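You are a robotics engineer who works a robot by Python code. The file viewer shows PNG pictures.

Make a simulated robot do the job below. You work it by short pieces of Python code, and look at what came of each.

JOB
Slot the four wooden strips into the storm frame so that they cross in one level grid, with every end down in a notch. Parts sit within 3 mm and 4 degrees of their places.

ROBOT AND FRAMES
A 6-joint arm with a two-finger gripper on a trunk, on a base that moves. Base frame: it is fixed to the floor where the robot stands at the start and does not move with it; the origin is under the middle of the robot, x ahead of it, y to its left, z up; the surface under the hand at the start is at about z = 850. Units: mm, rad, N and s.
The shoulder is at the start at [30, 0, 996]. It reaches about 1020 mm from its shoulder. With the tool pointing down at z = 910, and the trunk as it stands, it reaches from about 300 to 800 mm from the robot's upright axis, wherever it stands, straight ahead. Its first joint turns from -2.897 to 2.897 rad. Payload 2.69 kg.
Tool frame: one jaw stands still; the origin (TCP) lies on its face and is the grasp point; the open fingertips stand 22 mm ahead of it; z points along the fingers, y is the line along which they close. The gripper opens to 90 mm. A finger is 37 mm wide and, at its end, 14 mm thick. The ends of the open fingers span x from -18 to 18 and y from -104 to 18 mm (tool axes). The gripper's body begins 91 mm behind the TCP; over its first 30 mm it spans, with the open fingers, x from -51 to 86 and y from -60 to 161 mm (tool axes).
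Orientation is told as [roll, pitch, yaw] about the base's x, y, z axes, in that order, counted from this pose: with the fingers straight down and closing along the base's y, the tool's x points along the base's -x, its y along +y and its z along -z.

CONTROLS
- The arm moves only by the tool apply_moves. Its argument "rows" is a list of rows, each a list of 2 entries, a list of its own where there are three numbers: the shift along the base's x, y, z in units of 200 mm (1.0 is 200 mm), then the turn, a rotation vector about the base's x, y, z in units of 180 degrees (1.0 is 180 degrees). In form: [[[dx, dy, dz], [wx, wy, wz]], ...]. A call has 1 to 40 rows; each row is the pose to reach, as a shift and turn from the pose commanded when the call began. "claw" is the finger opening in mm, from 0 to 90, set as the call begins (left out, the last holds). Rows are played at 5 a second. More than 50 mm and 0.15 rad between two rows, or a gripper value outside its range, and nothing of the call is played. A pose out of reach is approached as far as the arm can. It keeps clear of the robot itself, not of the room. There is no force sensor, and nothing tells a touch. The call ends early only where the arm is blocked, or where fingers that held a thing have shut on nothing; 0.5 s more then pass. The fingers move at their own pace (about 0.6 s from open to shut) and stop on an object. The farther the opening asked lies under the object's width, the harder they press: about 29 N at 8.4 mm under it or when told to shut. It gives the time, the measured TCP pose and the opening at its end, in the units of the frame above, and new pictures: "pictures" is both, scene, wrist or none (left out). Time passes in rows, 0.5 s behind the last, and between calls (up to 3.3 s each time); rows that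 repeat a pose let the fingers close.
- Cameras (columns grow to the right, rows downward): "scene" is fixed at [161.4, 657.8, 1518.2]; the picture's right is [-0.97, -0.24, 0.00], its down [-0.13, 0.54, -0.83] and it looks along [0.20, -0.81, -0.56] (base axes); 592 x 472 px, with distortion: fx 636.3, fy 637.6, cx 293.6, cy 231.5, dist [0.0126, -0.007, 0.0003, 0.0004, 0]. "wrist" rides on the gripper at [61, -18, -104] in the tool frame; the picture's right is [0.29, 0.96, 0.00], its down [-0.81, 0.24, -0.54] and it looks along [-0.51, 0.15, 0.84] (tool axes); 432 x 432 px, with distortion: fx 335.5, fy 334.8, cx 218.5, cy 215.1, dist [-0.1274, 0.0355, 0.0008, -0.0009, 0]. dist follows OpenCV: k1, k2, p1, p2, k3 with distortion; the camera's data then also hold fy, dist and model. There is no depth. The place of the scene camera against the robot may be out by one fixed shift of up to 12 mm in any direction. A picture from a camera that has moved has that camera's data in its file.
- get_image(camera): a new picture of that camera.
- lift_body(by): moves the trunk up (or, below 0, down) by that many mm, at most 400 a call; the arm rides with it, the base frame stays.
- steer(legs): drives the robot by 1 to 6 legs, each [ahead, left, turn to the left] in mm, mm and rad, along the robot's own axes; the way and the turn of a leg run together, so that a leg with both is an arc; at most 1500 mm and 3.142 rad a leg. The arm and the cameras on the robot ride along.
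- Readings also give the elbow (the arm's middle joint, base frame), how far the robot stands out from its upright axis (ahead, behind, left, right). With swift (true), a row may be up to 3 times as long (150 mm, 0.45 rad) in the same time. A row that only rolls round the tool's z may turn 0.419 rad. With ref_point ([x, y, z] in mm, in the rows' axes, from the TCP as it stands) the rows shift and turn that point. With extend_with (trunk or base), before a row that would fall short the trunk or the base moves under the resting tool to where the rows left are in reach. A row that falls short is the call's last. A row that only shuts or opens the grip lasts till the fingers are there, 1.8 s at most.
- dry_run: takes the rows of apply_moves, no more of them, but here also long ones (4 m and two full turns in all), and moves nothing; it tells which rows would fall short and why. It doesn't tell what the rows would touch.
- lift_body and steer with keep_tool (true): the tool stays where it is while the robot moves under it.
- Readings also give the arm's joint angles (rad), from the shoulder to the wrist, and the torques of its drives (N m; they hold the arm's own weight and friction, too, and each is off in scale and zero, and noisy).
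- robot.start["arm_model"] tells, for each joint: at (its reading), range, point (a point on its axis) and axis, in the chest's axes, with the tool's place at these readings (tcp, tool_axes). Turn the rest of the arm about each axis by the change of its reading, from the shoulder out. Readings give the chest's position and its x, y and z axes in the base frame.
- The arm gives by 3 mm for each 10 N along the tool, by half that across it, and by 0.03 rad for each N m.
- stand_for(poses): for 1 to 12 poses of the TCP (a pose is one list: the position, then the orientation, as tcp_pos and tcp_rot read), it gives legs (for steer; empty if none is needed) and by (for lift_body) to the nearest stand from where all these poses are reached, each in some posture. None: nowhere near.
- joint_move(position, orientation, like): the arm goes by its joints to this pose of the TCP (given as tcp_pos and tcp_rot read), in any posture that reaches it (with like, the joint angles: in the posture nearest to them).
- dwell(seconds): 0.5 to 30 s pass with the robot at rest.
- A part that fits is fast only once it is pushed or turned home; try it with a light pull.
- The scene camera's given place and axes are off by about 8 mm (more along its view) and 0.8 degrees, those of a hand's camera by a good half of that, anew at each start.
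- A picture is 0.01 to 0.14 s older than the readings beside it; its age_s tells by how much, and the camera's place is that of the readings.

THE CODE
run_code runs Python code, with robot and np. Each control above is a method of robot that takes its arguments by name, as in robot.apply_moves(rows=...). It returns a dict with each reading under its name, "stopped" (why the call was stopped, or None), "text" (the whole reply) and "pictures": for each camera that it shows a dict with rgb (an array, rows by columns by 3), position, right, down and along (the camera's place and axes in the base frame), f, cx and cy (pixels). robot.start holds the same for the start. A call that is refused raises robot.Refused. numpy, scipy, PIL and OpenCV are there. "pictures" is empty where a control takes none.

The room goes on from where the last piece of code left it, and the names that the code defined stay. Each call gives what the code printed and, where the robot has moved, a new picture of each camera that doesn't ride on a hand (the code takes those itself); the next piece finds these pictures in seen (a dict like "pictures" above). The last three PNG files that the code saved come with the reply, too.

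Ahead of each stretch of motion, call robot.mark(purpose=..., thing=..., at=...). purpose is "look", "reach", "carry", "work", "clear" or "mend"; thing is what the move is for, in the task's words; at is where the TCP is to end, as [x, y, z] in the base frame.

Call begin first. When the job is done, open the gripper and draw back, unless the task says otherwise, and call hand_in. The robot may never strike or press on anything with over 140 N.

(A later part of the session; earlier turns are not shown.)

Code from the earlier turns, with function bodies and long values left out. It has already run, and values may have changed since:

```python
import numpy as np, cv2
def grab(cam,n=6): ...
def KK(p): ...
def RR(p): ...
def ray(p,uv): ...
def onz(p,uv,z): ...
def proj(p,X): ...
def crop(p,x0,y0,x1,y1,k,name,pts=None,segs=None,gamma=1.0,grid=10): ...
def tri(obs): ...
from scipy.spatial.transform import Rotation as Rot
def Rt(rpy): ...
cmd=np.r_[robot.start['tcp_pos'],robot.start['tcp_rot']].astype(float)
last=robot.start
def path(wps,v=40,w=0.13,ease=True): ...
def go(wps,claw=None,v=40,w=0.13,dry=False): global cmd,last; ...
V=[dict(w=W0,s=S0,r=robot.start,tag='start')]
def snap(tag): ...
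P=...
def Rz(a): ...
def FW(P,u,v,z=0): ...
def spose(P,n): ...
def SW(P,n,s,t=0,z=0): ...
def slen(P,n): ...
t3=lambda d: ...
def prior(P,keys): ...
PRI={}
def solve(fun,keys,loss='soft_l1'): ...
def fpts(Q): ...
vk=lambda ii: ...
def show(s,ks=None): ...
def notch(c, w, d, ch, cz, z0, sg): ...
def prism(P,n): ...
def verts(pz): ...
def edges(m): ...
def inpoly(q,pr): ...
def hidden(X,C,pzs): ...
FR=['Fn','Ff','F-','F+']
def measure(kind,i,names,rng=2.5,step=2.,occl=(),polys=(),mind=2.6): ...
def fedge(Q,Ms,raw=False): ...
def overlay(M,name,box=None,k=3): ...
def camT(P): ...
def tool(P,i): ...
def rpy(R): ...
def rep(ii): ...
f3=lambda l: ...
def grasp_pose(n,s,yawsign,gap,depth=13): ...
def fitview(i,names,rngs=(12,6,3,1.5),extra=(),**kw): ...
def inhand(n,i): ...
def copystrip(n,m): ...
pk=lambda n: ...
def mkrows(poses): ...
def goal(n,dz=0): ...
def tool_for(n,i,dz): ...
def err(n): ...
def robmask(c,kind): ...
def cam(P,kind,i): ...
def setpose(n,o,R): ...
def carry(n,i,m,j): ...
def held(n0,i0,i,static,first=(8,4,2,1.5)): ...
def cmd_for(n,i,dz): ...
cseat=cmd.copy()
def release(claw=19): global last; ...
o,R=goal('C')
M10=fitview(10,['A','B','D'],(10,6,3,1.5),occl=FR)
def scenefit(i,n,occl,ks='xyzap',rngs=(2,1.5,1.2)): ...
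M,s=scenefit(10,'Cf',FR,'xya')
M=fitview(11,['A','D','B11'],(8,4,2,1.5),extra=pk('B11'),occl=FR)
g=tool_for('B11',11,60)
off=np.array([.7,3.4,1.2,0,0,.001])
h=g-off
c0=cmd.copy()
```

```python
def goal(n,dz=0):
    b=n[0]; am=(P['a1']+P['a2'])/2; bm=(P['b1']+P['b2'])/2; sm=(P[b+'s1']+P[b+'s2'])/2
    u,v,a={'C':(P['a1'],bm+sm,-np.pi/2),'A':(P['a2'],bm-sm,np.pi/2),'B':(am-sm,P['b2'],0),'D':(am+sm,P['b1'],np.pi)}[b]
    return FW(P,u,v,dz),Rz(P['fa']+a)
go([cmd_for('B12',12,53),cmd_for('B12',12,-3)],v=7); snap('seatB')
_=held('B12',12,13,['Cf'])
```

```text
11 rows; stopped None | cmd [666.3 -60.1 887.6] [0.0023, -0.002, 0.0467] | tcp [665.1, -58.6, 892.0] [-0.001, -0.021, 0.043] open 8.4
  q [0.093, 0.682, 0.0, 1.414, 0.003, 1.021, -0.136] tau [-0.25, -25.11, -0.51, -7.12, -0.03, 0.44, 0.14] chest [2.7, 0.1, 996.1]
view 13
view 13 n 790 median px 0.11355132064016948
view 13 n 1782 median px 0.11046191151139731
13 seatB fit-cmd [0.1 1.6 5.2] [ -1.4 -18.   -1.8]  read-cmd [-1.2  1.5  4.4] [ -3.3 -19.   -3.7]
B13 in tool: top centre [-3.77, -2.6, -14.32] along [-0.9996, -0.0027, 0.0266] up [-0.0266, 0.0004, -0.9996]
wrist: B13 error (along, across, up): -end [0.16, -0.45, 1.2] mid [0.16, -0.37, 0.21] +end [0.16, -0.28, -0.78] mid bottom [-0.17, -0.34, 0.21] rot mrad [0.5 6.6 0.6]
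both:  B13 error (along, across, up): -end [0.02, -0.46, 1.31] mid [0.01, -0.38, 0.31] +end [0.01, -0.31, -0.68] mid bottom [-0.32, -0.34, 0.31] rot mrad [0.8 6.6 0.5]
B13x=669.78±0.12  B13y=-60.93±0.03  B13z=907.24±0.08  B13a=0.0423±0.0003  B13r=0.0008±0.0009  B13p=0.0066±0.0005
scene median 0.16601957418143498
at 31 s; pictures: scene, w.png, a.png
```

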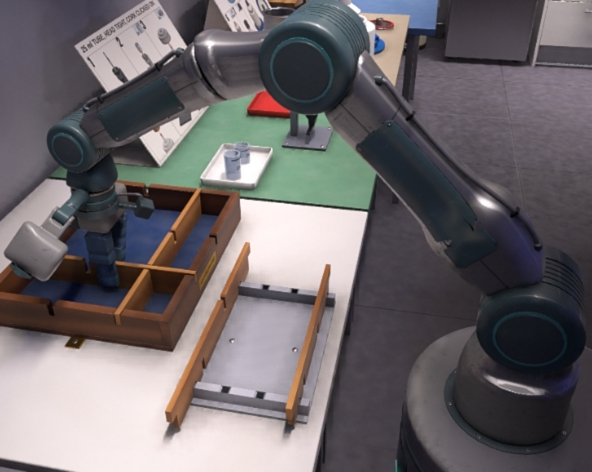

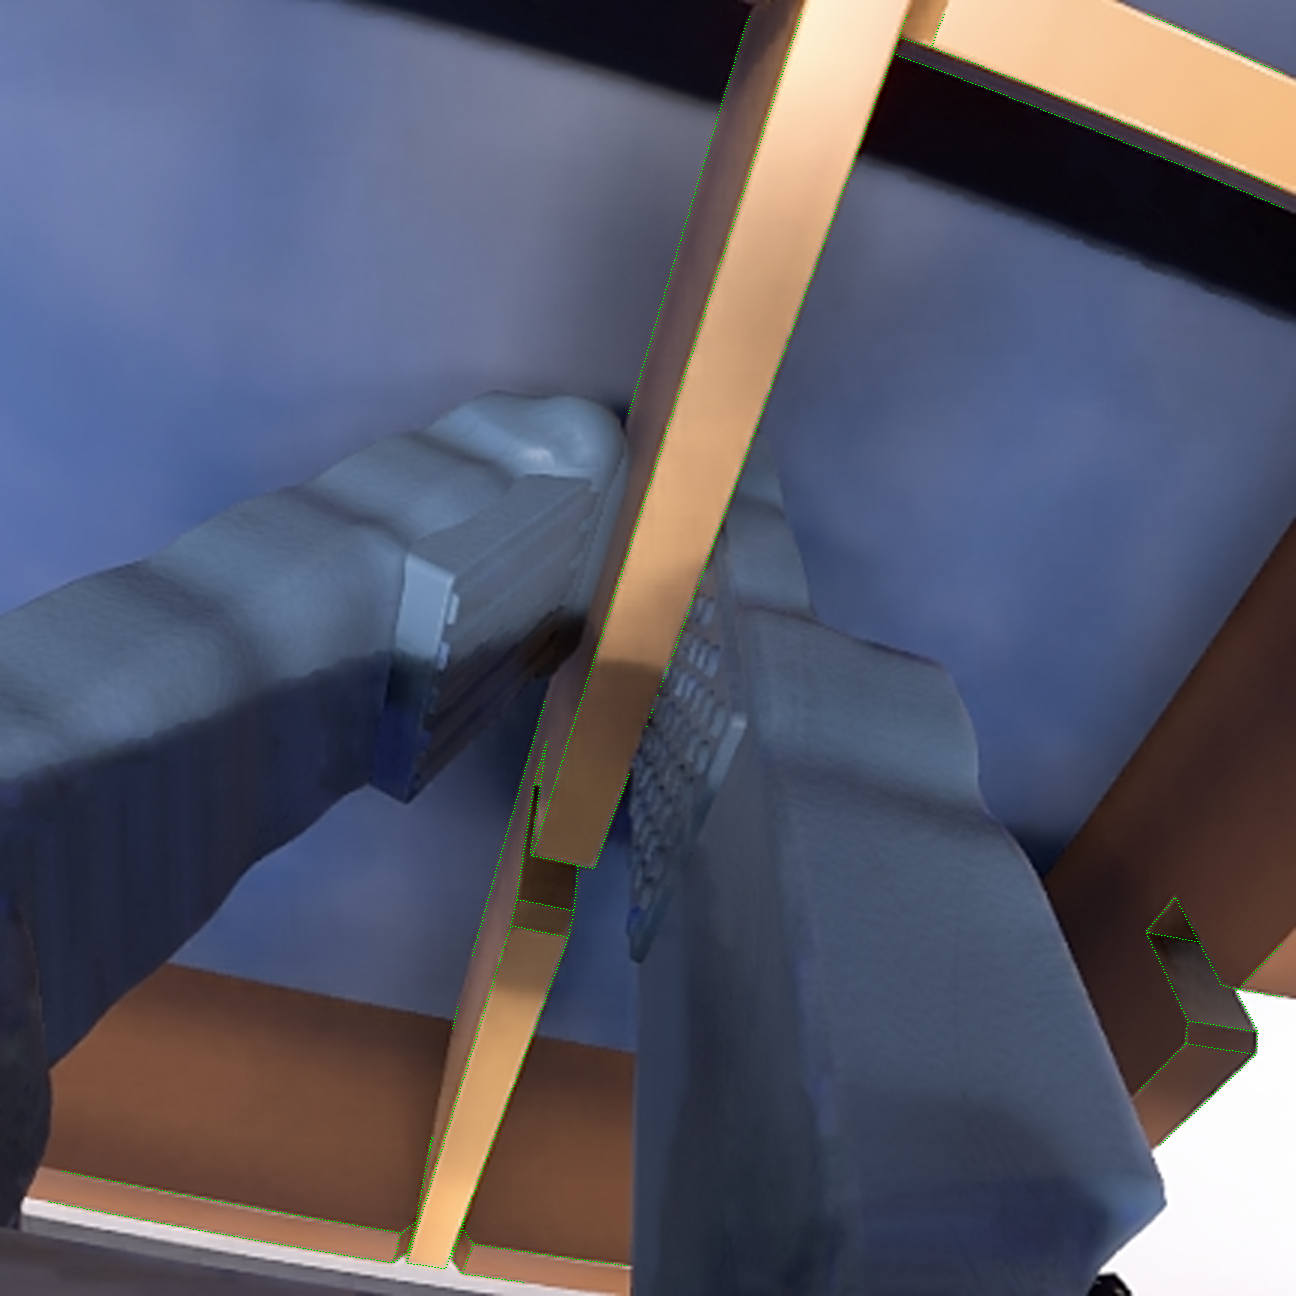

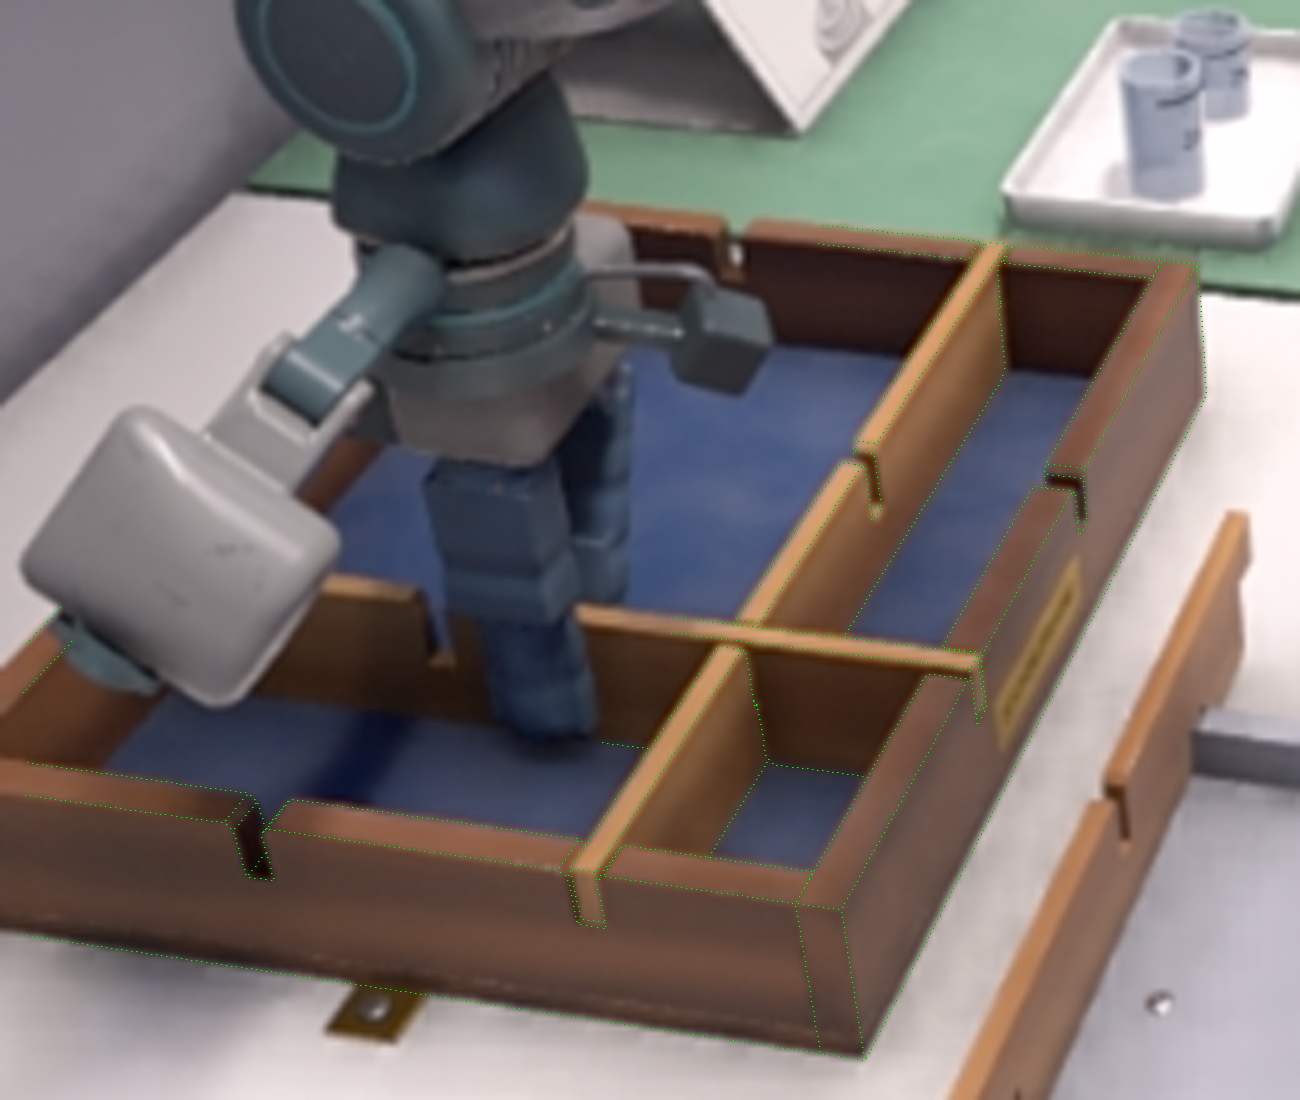

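```python
robot.mark(purpose='work',thing='short wooden strip with one top and one bottom slot',at=[665,-58,891])
cseat=cmd.copy()
go([cseat+[0,.3,-6,0,0,0]],v=4); snap('pressB'); _=held('B13',13,14,['Cf'],first=(4,2,1.5))
```

```text
4 rows; stopped None | cmd [666.3 -59.8 881.6] [0.0023, -0.002, 0.0467] | tcp [665.2, -58.6, 891.9] [-0.002, -0.021, 0.041] open 8.4
  q [0.091, 0.689, 0.0, 1.405, 0.0, 1.026, -0.134] tau [-0.97, -16.19, -0.43, -3.58, 0.13, -0.4, 0.18] chest [1.9, -0.8, 996.9]
view 14
view 14 n 794 median px 0.1091466924129969
view 14 n 1684 median px 0.10710783194180826
14 pressB fit-cmd [ 0.   1.3 10.4] [ -2.8 -14.8  -1.8]  read-cmd [-1.1  1.2 10.3] [ -4.3 -19.   -5.7]
B14 in tool: top centre [-3.63, -2.42, -14.37] along [-0.9998, -0.0025, 0.0187] up [-0.0187, 0.0019, -0.9998]
wrist: B14 error (along, across, up): -end [0.03, -0.31, -0.18] mid [0.03, -0.21, -0.47] +end [0.03, -0.1, -0.76] mid bottom [-0.07, -0.33, -0.47] rot mrad [-2.4  1.9  0.7]
both:  B14 error (along, across, up): -end [-0.39, -0.4, 0.51] mid [-0.39, -0.28, -0.03] +end [-0.39, -0.16, -0.57] mid bottom [-0.57, -0.39, -0.03] rot mrad [-2.1  3.6  0.8]
B14x=669.37±0.11  B14y=-60.85±0.03  B14z=906.90±0.08  B14a=0.0426±0.0003  B14r=-0.0021±0.0009  B14p=0.0036±0.0005
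scene median 0.1561207931226995
at 32 s; pictures: scene, w.png, a.png
```

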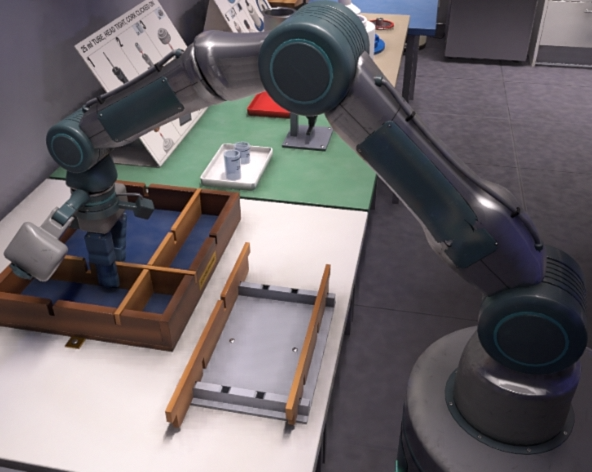

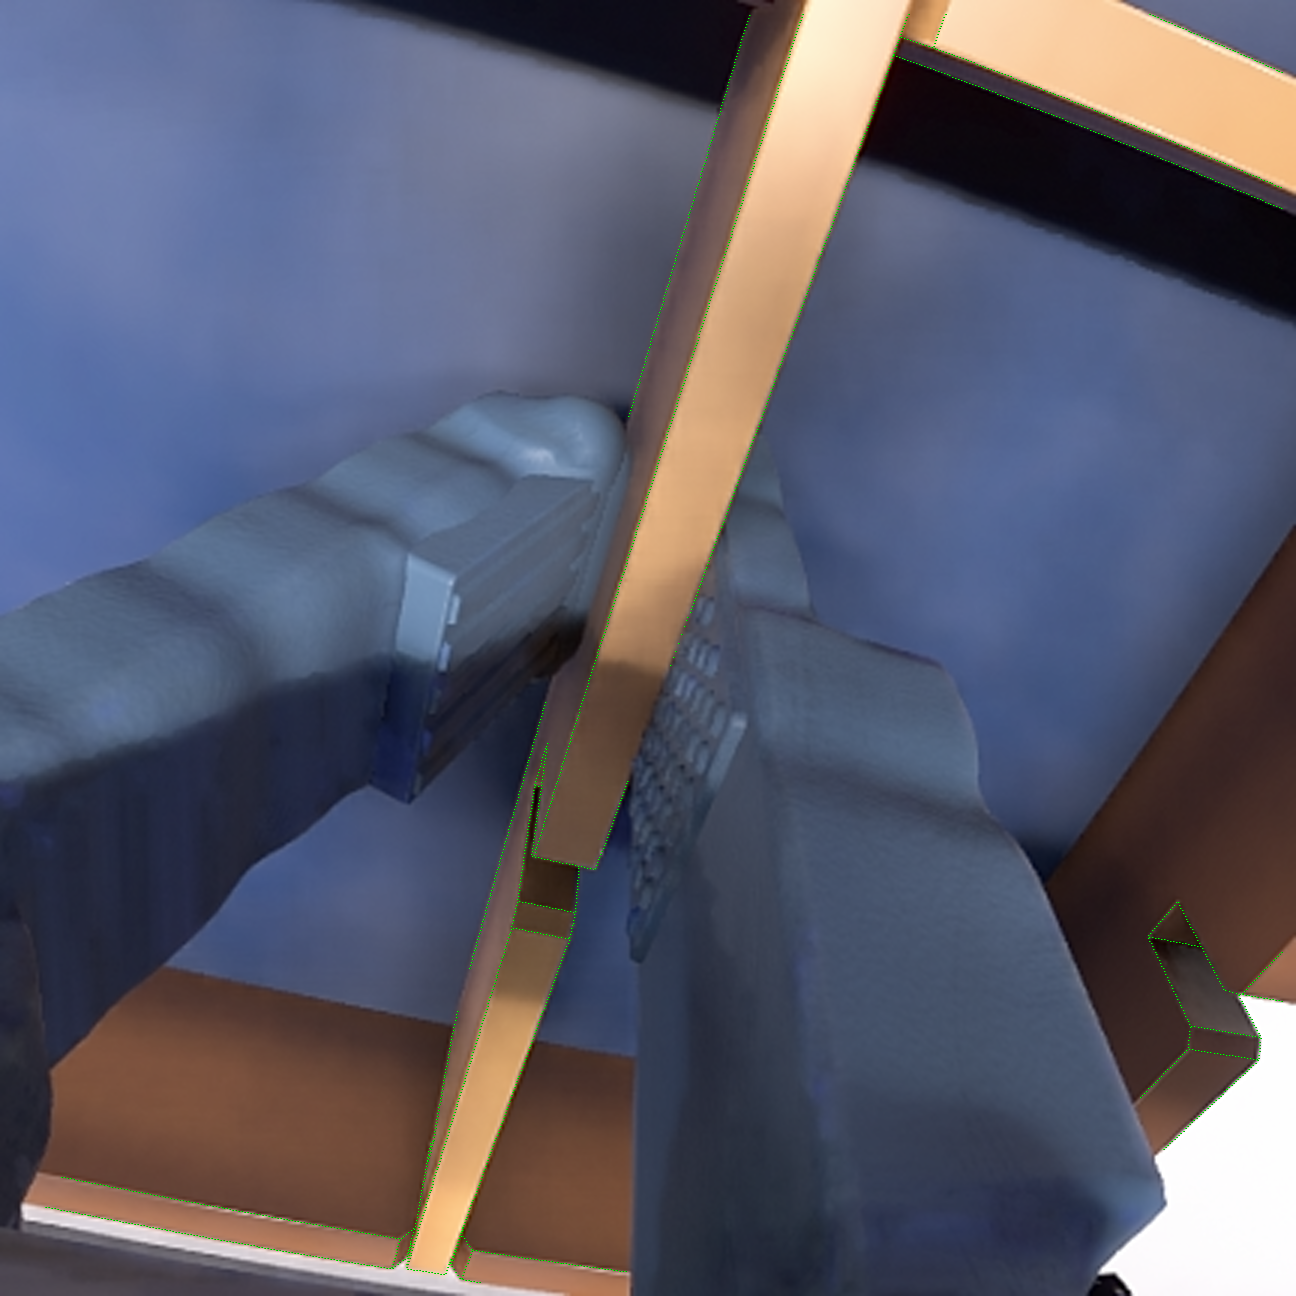

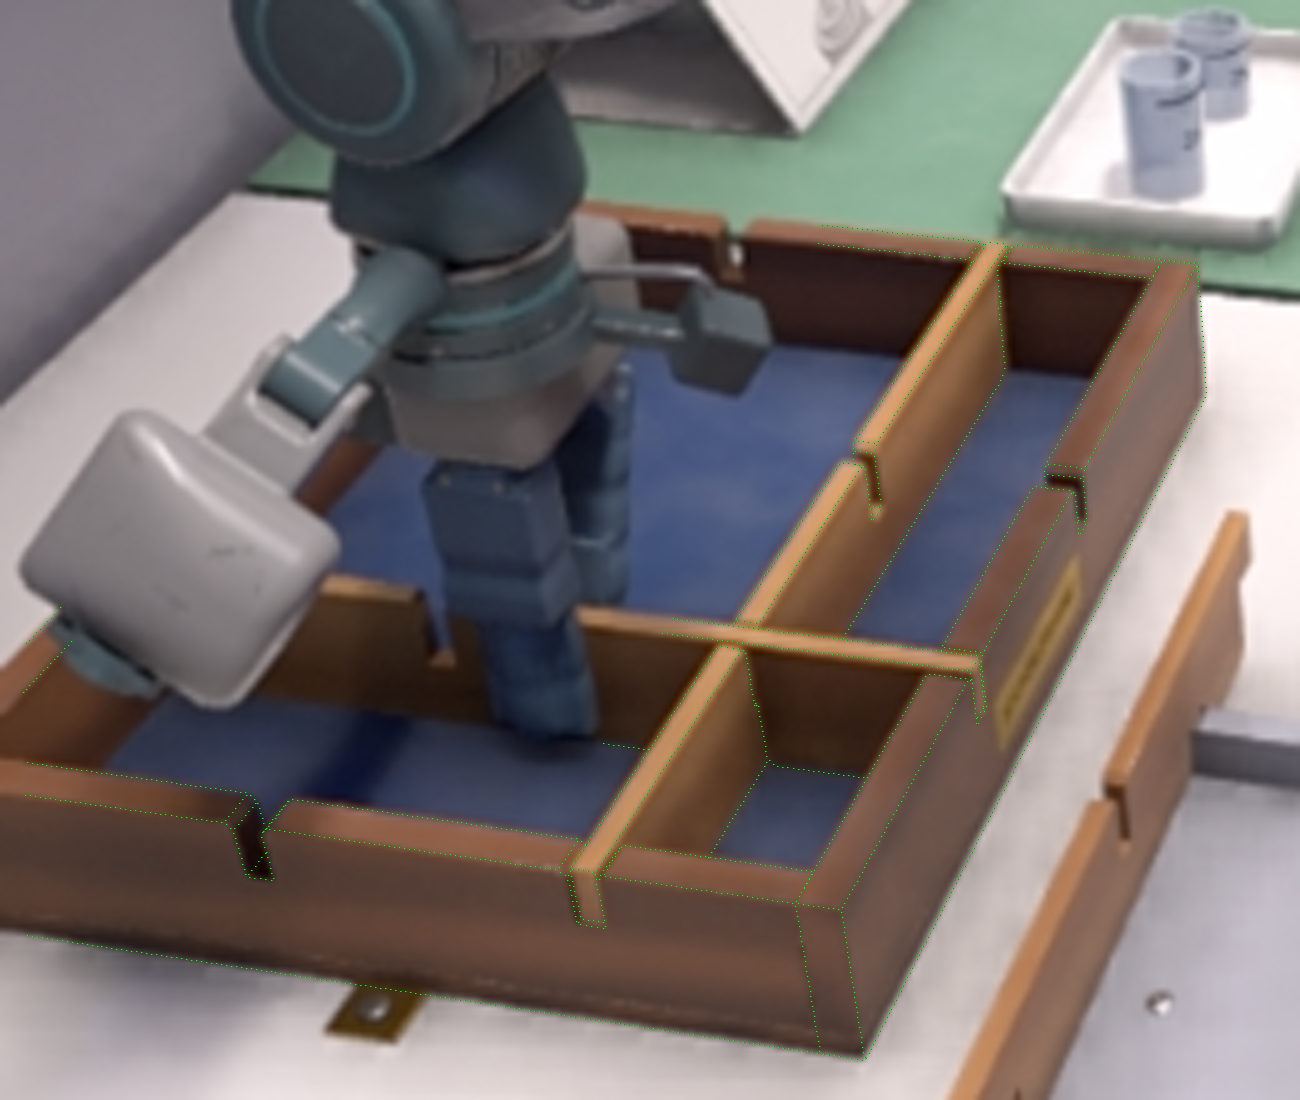

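```python
zt=P['fz']-P['H']
print(onz(cam(P,'w',0),[(101.5,388),(208,402)],zt), onz(cam(P,'s',0),[(46,178),(0,220)],zt))
c=cam(P,'w',12); print(onz(c,f3([(60,1070),(400,1135),(630,1170)]),zt))
# side bracket tip, seen in two scene pictures
sc=cam(P,'s',0)
for i,uv in ((7,(250,218)),(4,(170,246)),(10,(359,285))):
    o,R=tool(P,i); d=ray(sc,[uv])[0]@R; c0=(sc['position']-o)@R
    print(i,[c0+d*((x-c0[0])/d[0]) for x in (-35,0,35)])
crop(V[12]['w'],0,280,432,432,3,'a.png',gamma=.8); crop(V[0]['s'],0,0,240,240,4,'b.png',gamma=.6); crop(V[0]['w'],0,330,432,432,3,'c.png',gamma=.7)
```

```text
[[ 988.8 -372.6  848. ]
 [ 974.6 -129.3  848. ]] [[ 989.4 -374.6  848. ]
 [ 983.  -204.5  848. ]]
[[ 980.4 -184.2  848. ]
 [ 975.3  -56.6  848. ]
 [ 970.8   33.7  848. ]]
7 [array([ -35. ,  161.4, -108.5]), array([  0. , 151.2, -85.4]), array([ 35. , 141.1, -62.4])]
4 [array([-35. , 167.4, -86.2]), array([   0. ,  150.9, -112.8]), array([  35. ,  134.4, -139.3])]
10 [array([ -35. ,  159.6, -123.3]), array([  0. , 156.8, -95.5]), array([ 35. , 153.9, -67.6])]
at 32 s; pictures: a.png, b.png, c.png
```

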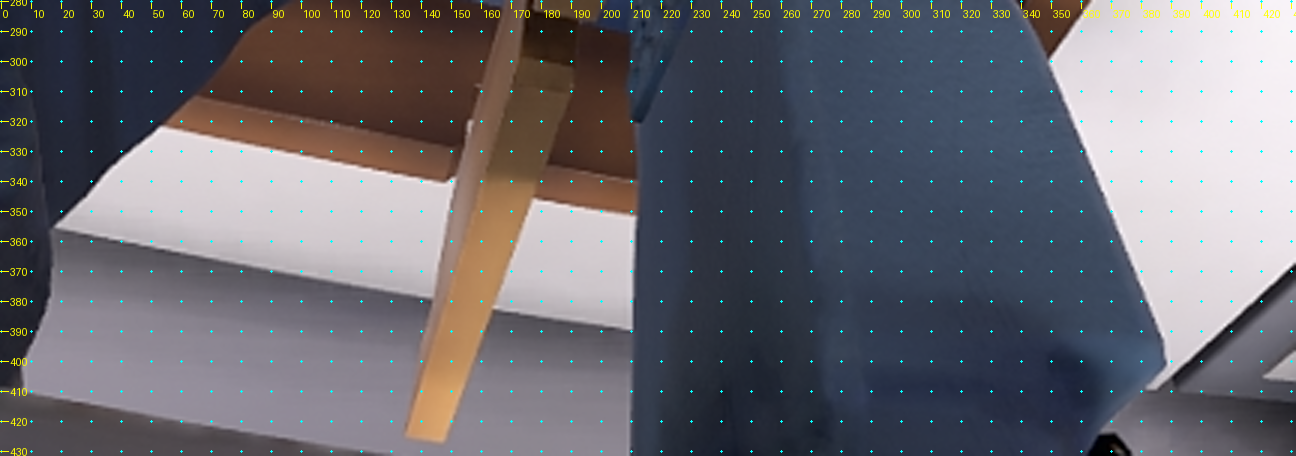

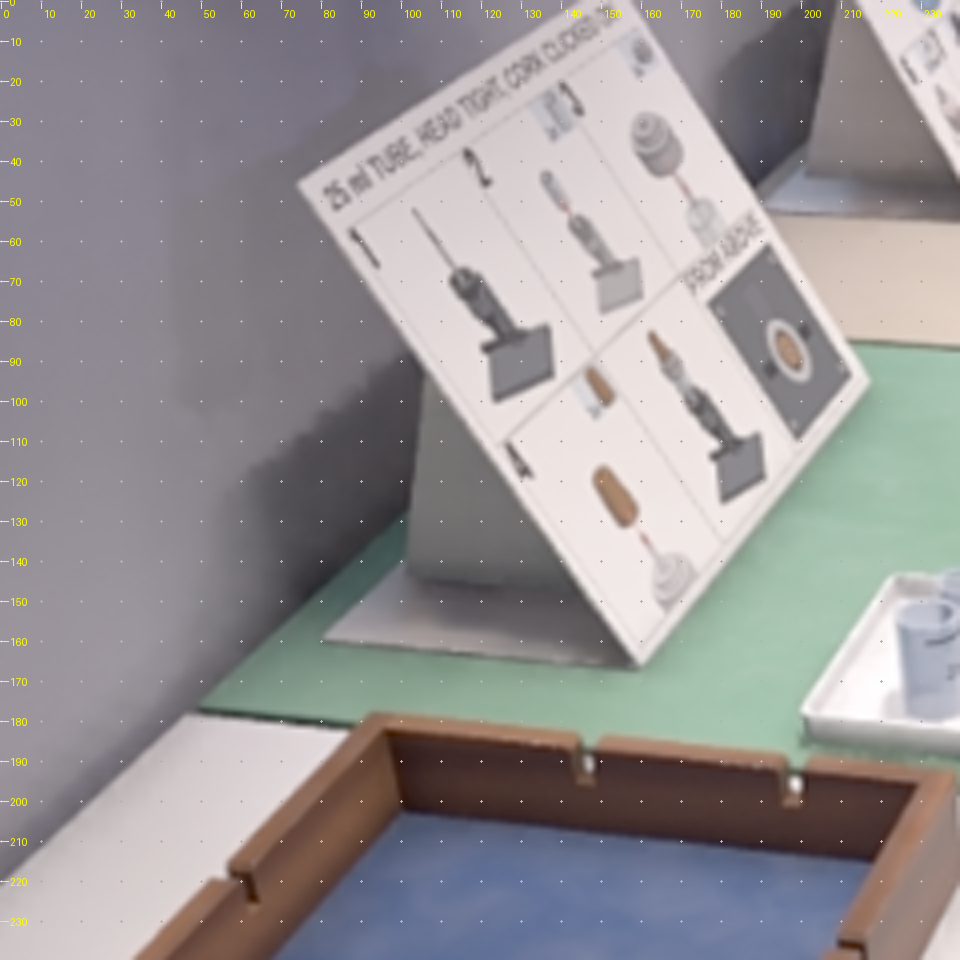

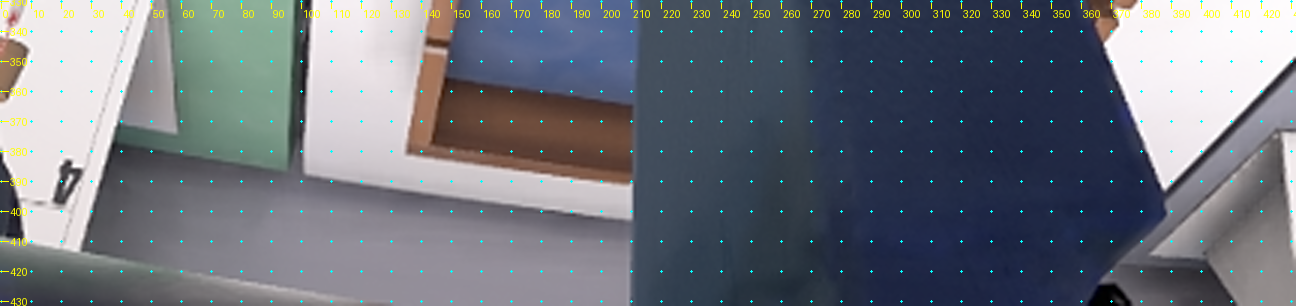

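```python
robot.mark(purpose='clear',thing='short wooden strip with one top and one bottom slot',at=[666,-55,945])
go([cmd+[0,0,8,0,0,0]],v=9); release()
g=grasp_pose('A',33,-1,1.3,depth=14.5); off=np.array([-.3,4,.8,-.001,-.003,.001]); h=g-off; c0=cmd.copy()
robot.mark(purpose='reach',thing='long wooden strip with one top and one bottom slot',at=g[:3].tolist())
go([c0+[0,2.5,10,0,0,0],c0+[0,4,52,0,0,0],np.r_[630,-40,962,0,0,-.25],np.r_[490,28,960,0,0,-1.35],h+[.5,0,50,0,0,0],h],v=30,w=.14); snap('atA')
setpose('Bf',*goal('B'))
M=fitview(15,['A','D']+FR,(10,6,3,1.5),occl=['Cf','Bf']); rep([15]); inhand('A',15); overlay(M,'w.png')
```

```text
3 rows; stopped None | cmd [666.3 -59.8 889.6] [0.0023, -0.002, 0.0467] | tcp [665.2, -58.6, 892.0] [0.0, -0.018, 0.042] open 8.4
  q [0.093, 0.682, 0.0, 1.412, 0.002, 1.026, -0.136] tau [-0.02, -27.64, -0.43, -8.18, 0.1, 0.61, 0.14] chest [3.0, -0.0, 996.2]
opening 18.7 None
17 rows; stopped None | cmd [462.9  40.7 887.7] [0.001, 0.003, -1.5302] | tcp [460.4, 43.4, 888.7] [-0.001, -0.003, -1.529] open 18.7
  q [-0.101, 0.274, 0.0, 2.121, -0.003, 0.745, 1.632] tau [-0.54, -17.8, -0.41, -7.55, -0.08, -0.16, 0.16] chest [1.3, 0.9, 995.9]
view 15
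view 15 n 1536 median px 0.16563056728722578
15 atA fit-cmd [-1.6  2.4  1.2] [ 1.4 -2.7  2.3]  read-cmd [-2.5  2.7  1. ] [-2.  -6.   1.2]
A in tool: top centre [-31.41, -3.97, -14.16] along [1.0, 0.0013, 0.0003] up [0.0003, -0.0012, -1.0]
at 37 s; pictures: scene, w.png
```

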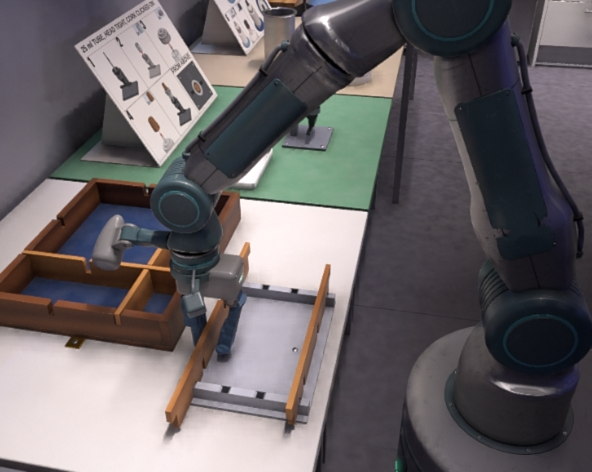

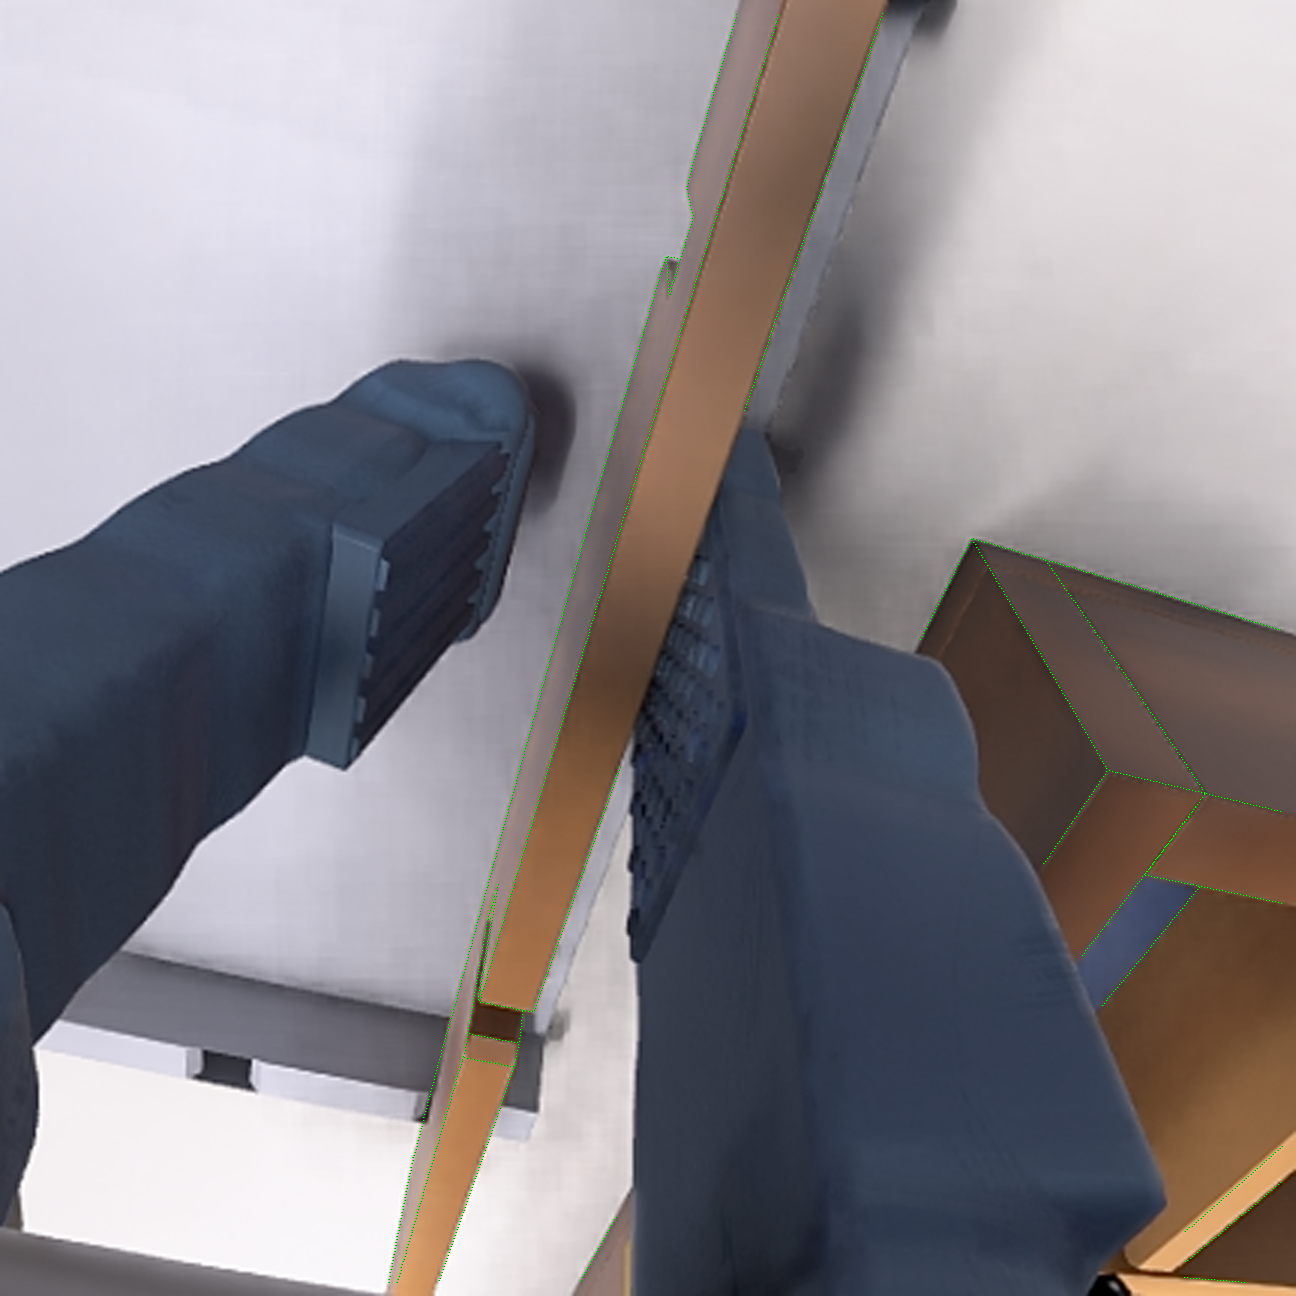

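```python
go([cmd+[-1,0,0,0,0,0]],claw=0,v=1); snap('gripA')
copystrip('A','A16'); fitview(16,FR,(6,3,1.5),occl=['A16','Cf','Bf']); M=fitview(16,FR+['A16'],(8,4,2,1.5),extra=pk('A16'),occl=['Cf','Bf']); inhand('A16',16); rep([16])
assert 5<last['opening']<10
g=tool_for('A16',16,60); print(g[:3],g[3:].tolist()); assert abs(g[3:5]).max()<.03
off=np.array([.3,2.2,2.5,0,.003,.002]); h=g-off; c0=cmd.copy()
robot.mark(purpose='carry',thing='long wooden strip with one top and one bottom slot',at=tool_for('A16',16,0)[:3].tolist())
go([c0+[0,0,45,0,0,0],c0+[4,0,76,0,0,0],np.r_[505,15,981,0,0,-1.53],np.r_[670,-80,977,0,0,-1.53],h+[0,0,10,0,0,0],h],v=30,w=.14); snap('hoverA')
_=held('A16',16,17,['Cf','Bf'])
```

```text
3 rows; stopped None | cmd [461.9  40.7 887.7] [0.001, 0.003, -1.5302] | tcp [459.9, 42.3, 890.0] [-0.001, -0.003, -1.529] open 8.1
  q [-0.099, 0.269, 0.0, 2.124, -0.002, 0.747, 1.63] tau [0.05, -18.26, -0.44, -8.18, -0.08, -0.07, 0.15] chest [1.3, 0.9, 995.8]
view 16
view 16 n 390 median px 0.0869788134632684
view 16 n 1542 median px 0.12165008378197738
A16 in tool: top centre [-32.03, -2.77, -14.9] along [1.0, 0.0022, -0.0055] up [-0.0055, 0.0002, -1.0]
16 gripA fit-cmd [-1.9  2.2  2. ] [-1.6 -1.3  3.9]  read-cmd [-2.   1.6  2.3] [-2.  -6.   1.2]
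[708.8 -95.8 951.9] [0.0001714941741705056, -0.0054715750894684945, -1.5268452460726474]
15 rows; stopped None | cmd [708.5 -98.  949.4] [0.0002, -0.0085, -1.5288] | tcp [707.4, -96.5, 950.4] [-0.002, -0.01, -1.529] open 8.1
  q [0.138, 0.766, 0.0, 1.094, -0.01, 1.276, 1.395] tau [-0.38, -31.63, -0.44, -10.77, -0.1, -0.01, 0.17] chest [4.7, -0.4, 994.8]
view 17
view 17 n 1697 median px 0.18211188294452177
view 17 n 2790 median px 0.16498450030899675
17 hoverA fit-cmd [-0.5  3.1  0.6] [-7.2 -6.1 -1.4]  read-cmd [-1.1  1.5  1. ] [-2.2 -1.5 -0.2]
A17 in tool: top centre [-32.06, -2.72, -14.71] along [1.0, 0.0025, -0.0016] up [-0.0016, 0.0002, -1.0]
wrist: A17 error (along, across, up): -end [1.05, 1.39, 60.65] mid [1.03, 0.7, 58.27] +end [1.02, 0.01, 55.88] mid bottom [0.39, 1.06, 58.27] rot mrad [ 7.3 13.  -3.8]
both:  A17 error (along, across, up): -end [-1.27, 1.2, 58.45] mid [-1.28, 0.55, 56.92] +end [-1.29, -0.1, 55.39] mid bottom [-1.69, 1.04, 56.92] rot mrad [ 9.8  8.3 -3.6]
A17x=706.95±0.07  A17y=-129.18±0.15  A17z=963.84±0.10  A17a=1.6090±0.0003  A17r=0.0098±0.0009  A17p=0.0083±0.0008
scene median 0.15799396710978314
at 42 s; pictures: scene, w.png, a.png
```

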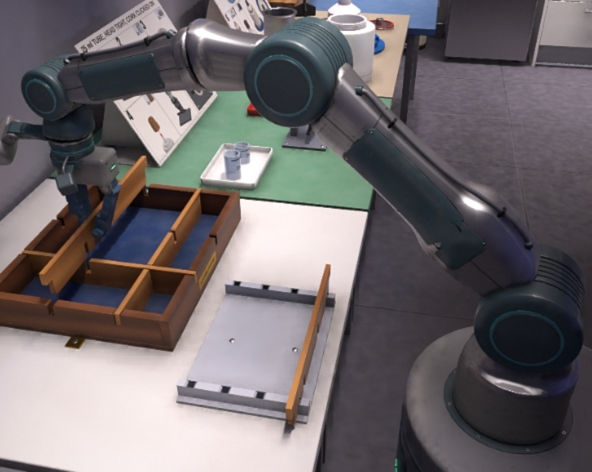

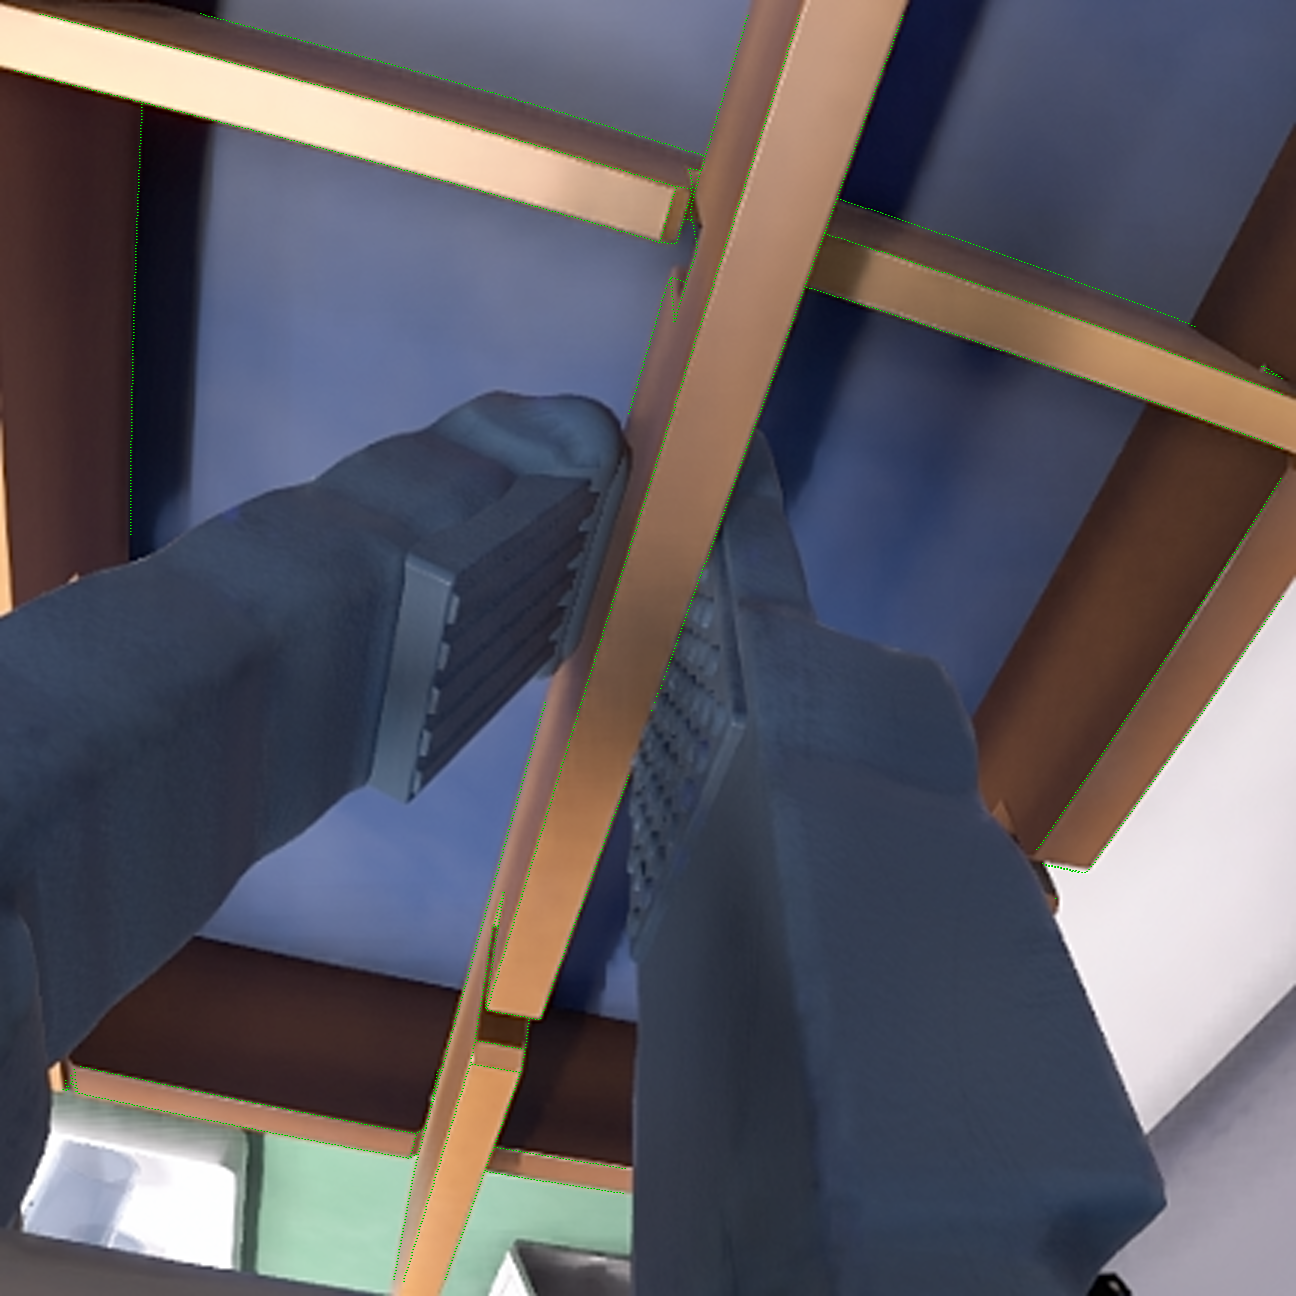

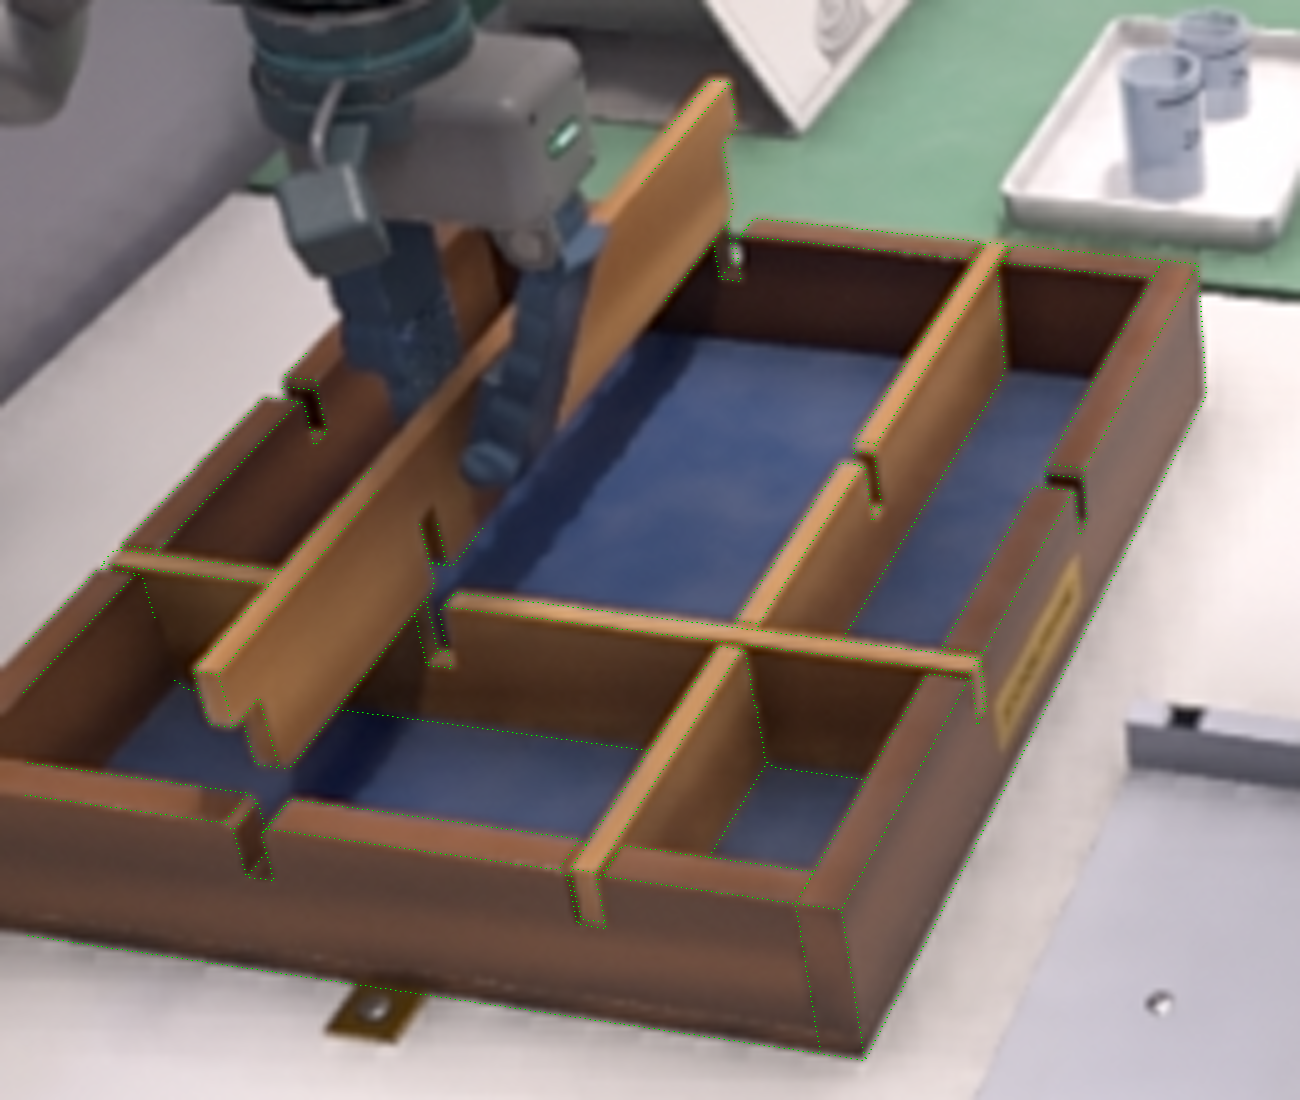

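```python
def seatpri(n):
    o,R=goal(n); a=Rot.from_matrix(R).as_euler('xyz')[2]
    PRI.update({n+'x':(o[0],1),n+'y':(o[1],1),n+'z':(o[2],1),n+'a':(a,.004),n+'r':(0,.02),n+'p':(0,.005)})
seatpri('Bf'); seatpri('Cf')
for rng in (2.5,1.5,1.2):
    MM=[measure('w',17,FR+['Cf','Bf','A17'],rng),measure('s',17,['Cf','Bf','A17'],rng,occl=FR),measure('s',16,['Cf','Bf'],rng,occl=FR)]
    s=solve(lambda Q:fedge(Q,MM),vk([17])+pk('A17')+pk('Bf')+pk('Cf'),'linear')
    err('A17'); print([np.median(abs(fedge(P,[M],True))) for M in MM])
err('Bf'); err('Cf'); rep([17]); inhand('A17',17); show(s,pk('A17'))
overlay(MM[0],'w.png')
```

```text
A17 error (along, across, up): -end [-0.66, 2.14, 59.54] mid [-0.67, 1.48, 57.98] +end [-0.67, 0.83, 56.42] mid bottom [-1.09, 1.69, 57.99] rot mrad [ 4.2  8.5 -3.6]
[np.float64(0.12416668786713927), np.float64(0.1420488913322513), np.float64(0.1653601642590975)]
A17 error (along, across, up): -end [-0.01, 2.38, 60.0] mid [-0.02, 1.87, 58.52] +end [-0.03, 1.35, 57.03] mid bottom [-0.42, 1.95, 58.52] rot mrad [ 1.7  8.1 -2.8]
[np.float64(0.13200867667148217), np.float64(0.14851506201399486), np.float64(0.1569002724495212)]
A17 error (along, across, up): -end [0.03, 2.43, 60.03] mid [0.03, 1.9, 58.54] +end [0.02, 1.37, 57.06] mid bottom [-0.38, 1.98, 58.55] rot mrad [ 1.6  8.1 -2.9]
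[np.float64(0.13071885367676148), np.float64(0.14872499499667297), np.float64(0.1668407173130602)]
Bf error (along, across, up): -end [-0.91, -0.53, 0.25] mid [-0.91, -0.72, -0.05] +end [-0.92, -0.91, -0.34] mid bottom [-1.01, -0.94, -0.05] rot mrad [-4.4  2.  -1.2]
Cf error (along, across, up): -end [0.81, -0.47, -0.01] mid [0.81, -0.75, 0.41] +end [0.81, -1.04, 0.83] mid bottom [0.92, -0.36, 0.41] rot mrad [ 7.9 -2.3 -1.6]
17 hoverA fit-cmd [-1.6  2.2  1.1] [-1.7 -3.3 -0.7]  read-cmd [-1.1  1.5  1. ] [-2.2 -1.5 -0.2]
A17 in tool: top centre [-32.2, -2.72, -14.68] along [1.0, 0.0023, -0.0036] up [-0.0036, 0.0001, -1.0]
A17x=705.54±0.19  A17y=-127.94±0.24  A17z=965.47±0.20  A17a=1.6097±0.0005  A17r=0.0016±0.0009  A17p=0.0081±0.0009
at 42 s; pictures: w.png
```

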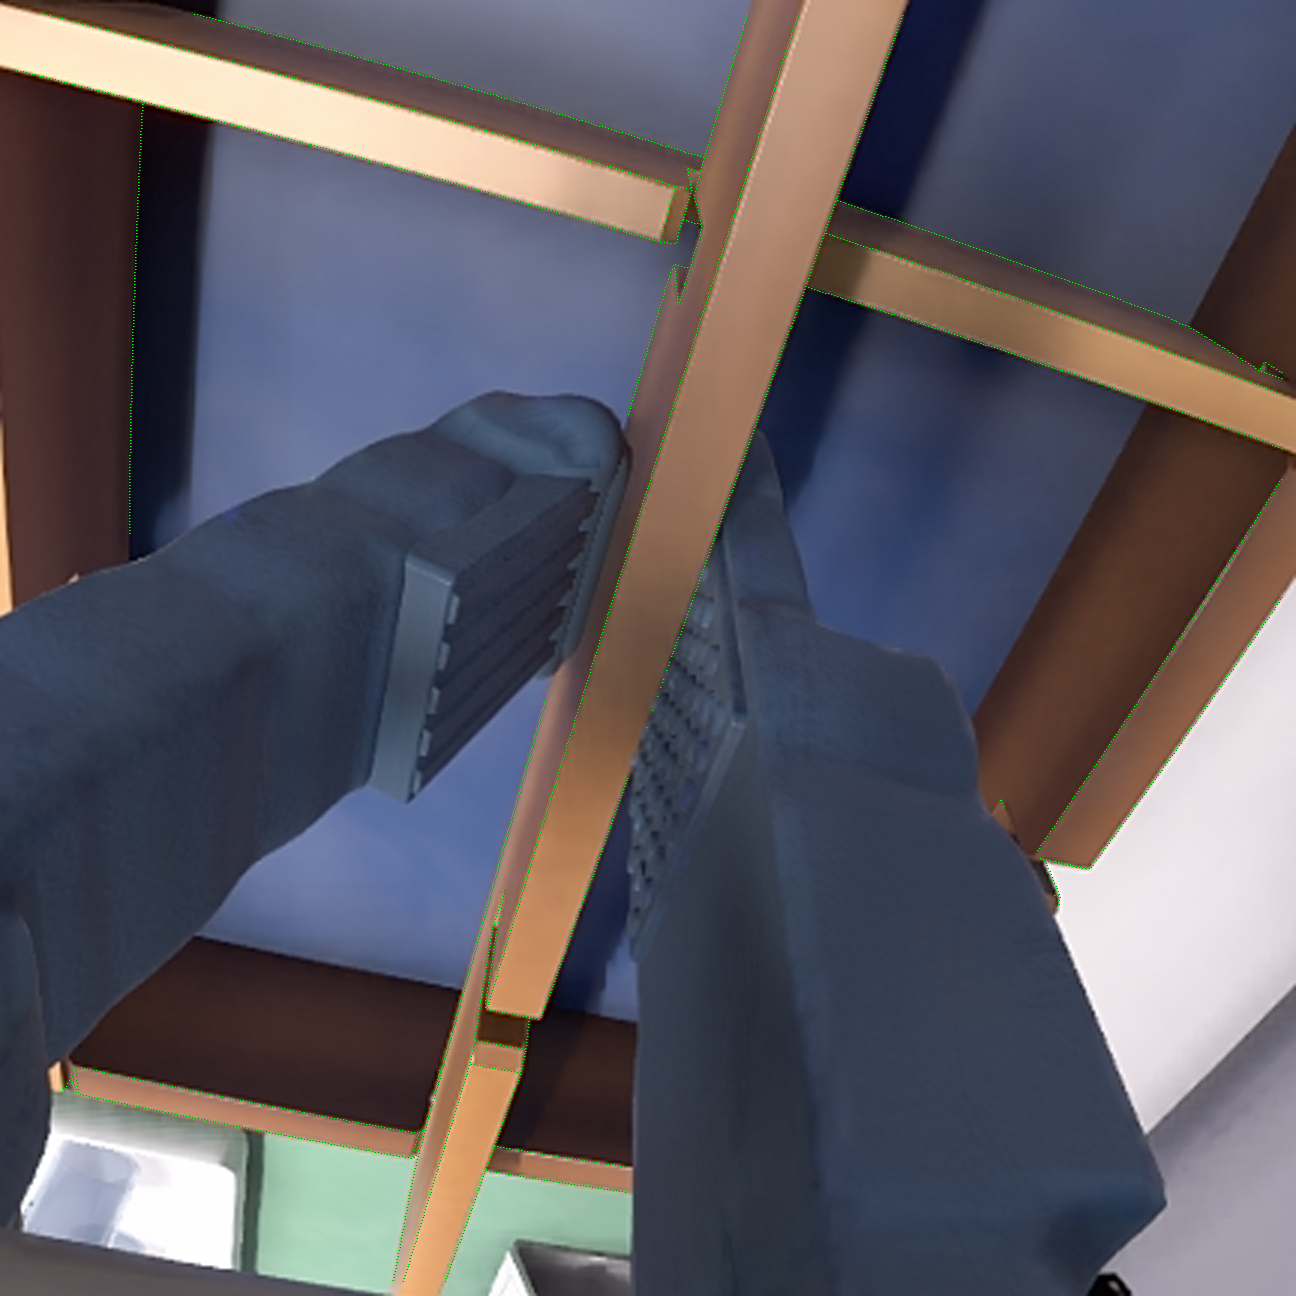

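```python
d=np.array([-.5,-.4,0,0,0,0])
go([cmd_for('A17',17,53)+d,cmd_for('A17',17,-7)+d],v=6.5); snap('seatA')
_=held('A17',17,18,['Cf','Bf'])
```

```text
12 rows; stopped None | cmd [709.8 -98.3 884.1] [0.0018, -0.0004, -1.526] | tcp [709.4, -96.8, 891.1] [-0.002, 0.0, -1.528] open 8.1
  q [0.143, 0.822, 0.0, 1.154, 0.0, 1.164, 1.388] tau [1.01, -21.33, -0.38, -5.31, -0.4, -0.63, 0.18] chest [2.4, 0.3, 995.6]
view 18
view 18 n 1221 median px 0.18257517349157343
view 18 n 2161 median px 0.17473897274816355
18 seatA fit-cmd [-0.1  1.4  7.3] [-7.7 -2.6 -4.8]  read-cmd [-0.4  1.5  7. ] [-3.8  0.4 -2. ]
A18 in tool: top centre [-31.97, -2.66, -14.65] along [1.0, 0.0034, 0.0046] up [0.0046, 0.0007, -1.0]
wrist: A18 error (along, across, up): -end [-1.01, 0.02, 0.61] mid [-1.01, -0.93, -0.79] +end [-1.02, -1.88, -2.2] mid bottom [-1.4, -0.6, -0.79] rot mrad [ 6.7  7.6 -5.2]
both:  A18 error (along, across, up): -end [-2.54, -0.15, -0.7] mid [-2.54, -1.1, -1.95] +end [-2.55, -2.06, -3.2] mid bottom [-2.88, -0.79, -1.95] rot mrad [ 6.3  6.8 -5.2]
A18x=708.65±0.06  A18y=-130.38±0.27  A18z=904.98±0.17  A18a=1.6073±0.0006  A18r=0.0062±0.0022  A18p=0.0068±0.0014
scene median 0.1988283137771943
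at 45 s; pictures: scene, w.png, a.png
```

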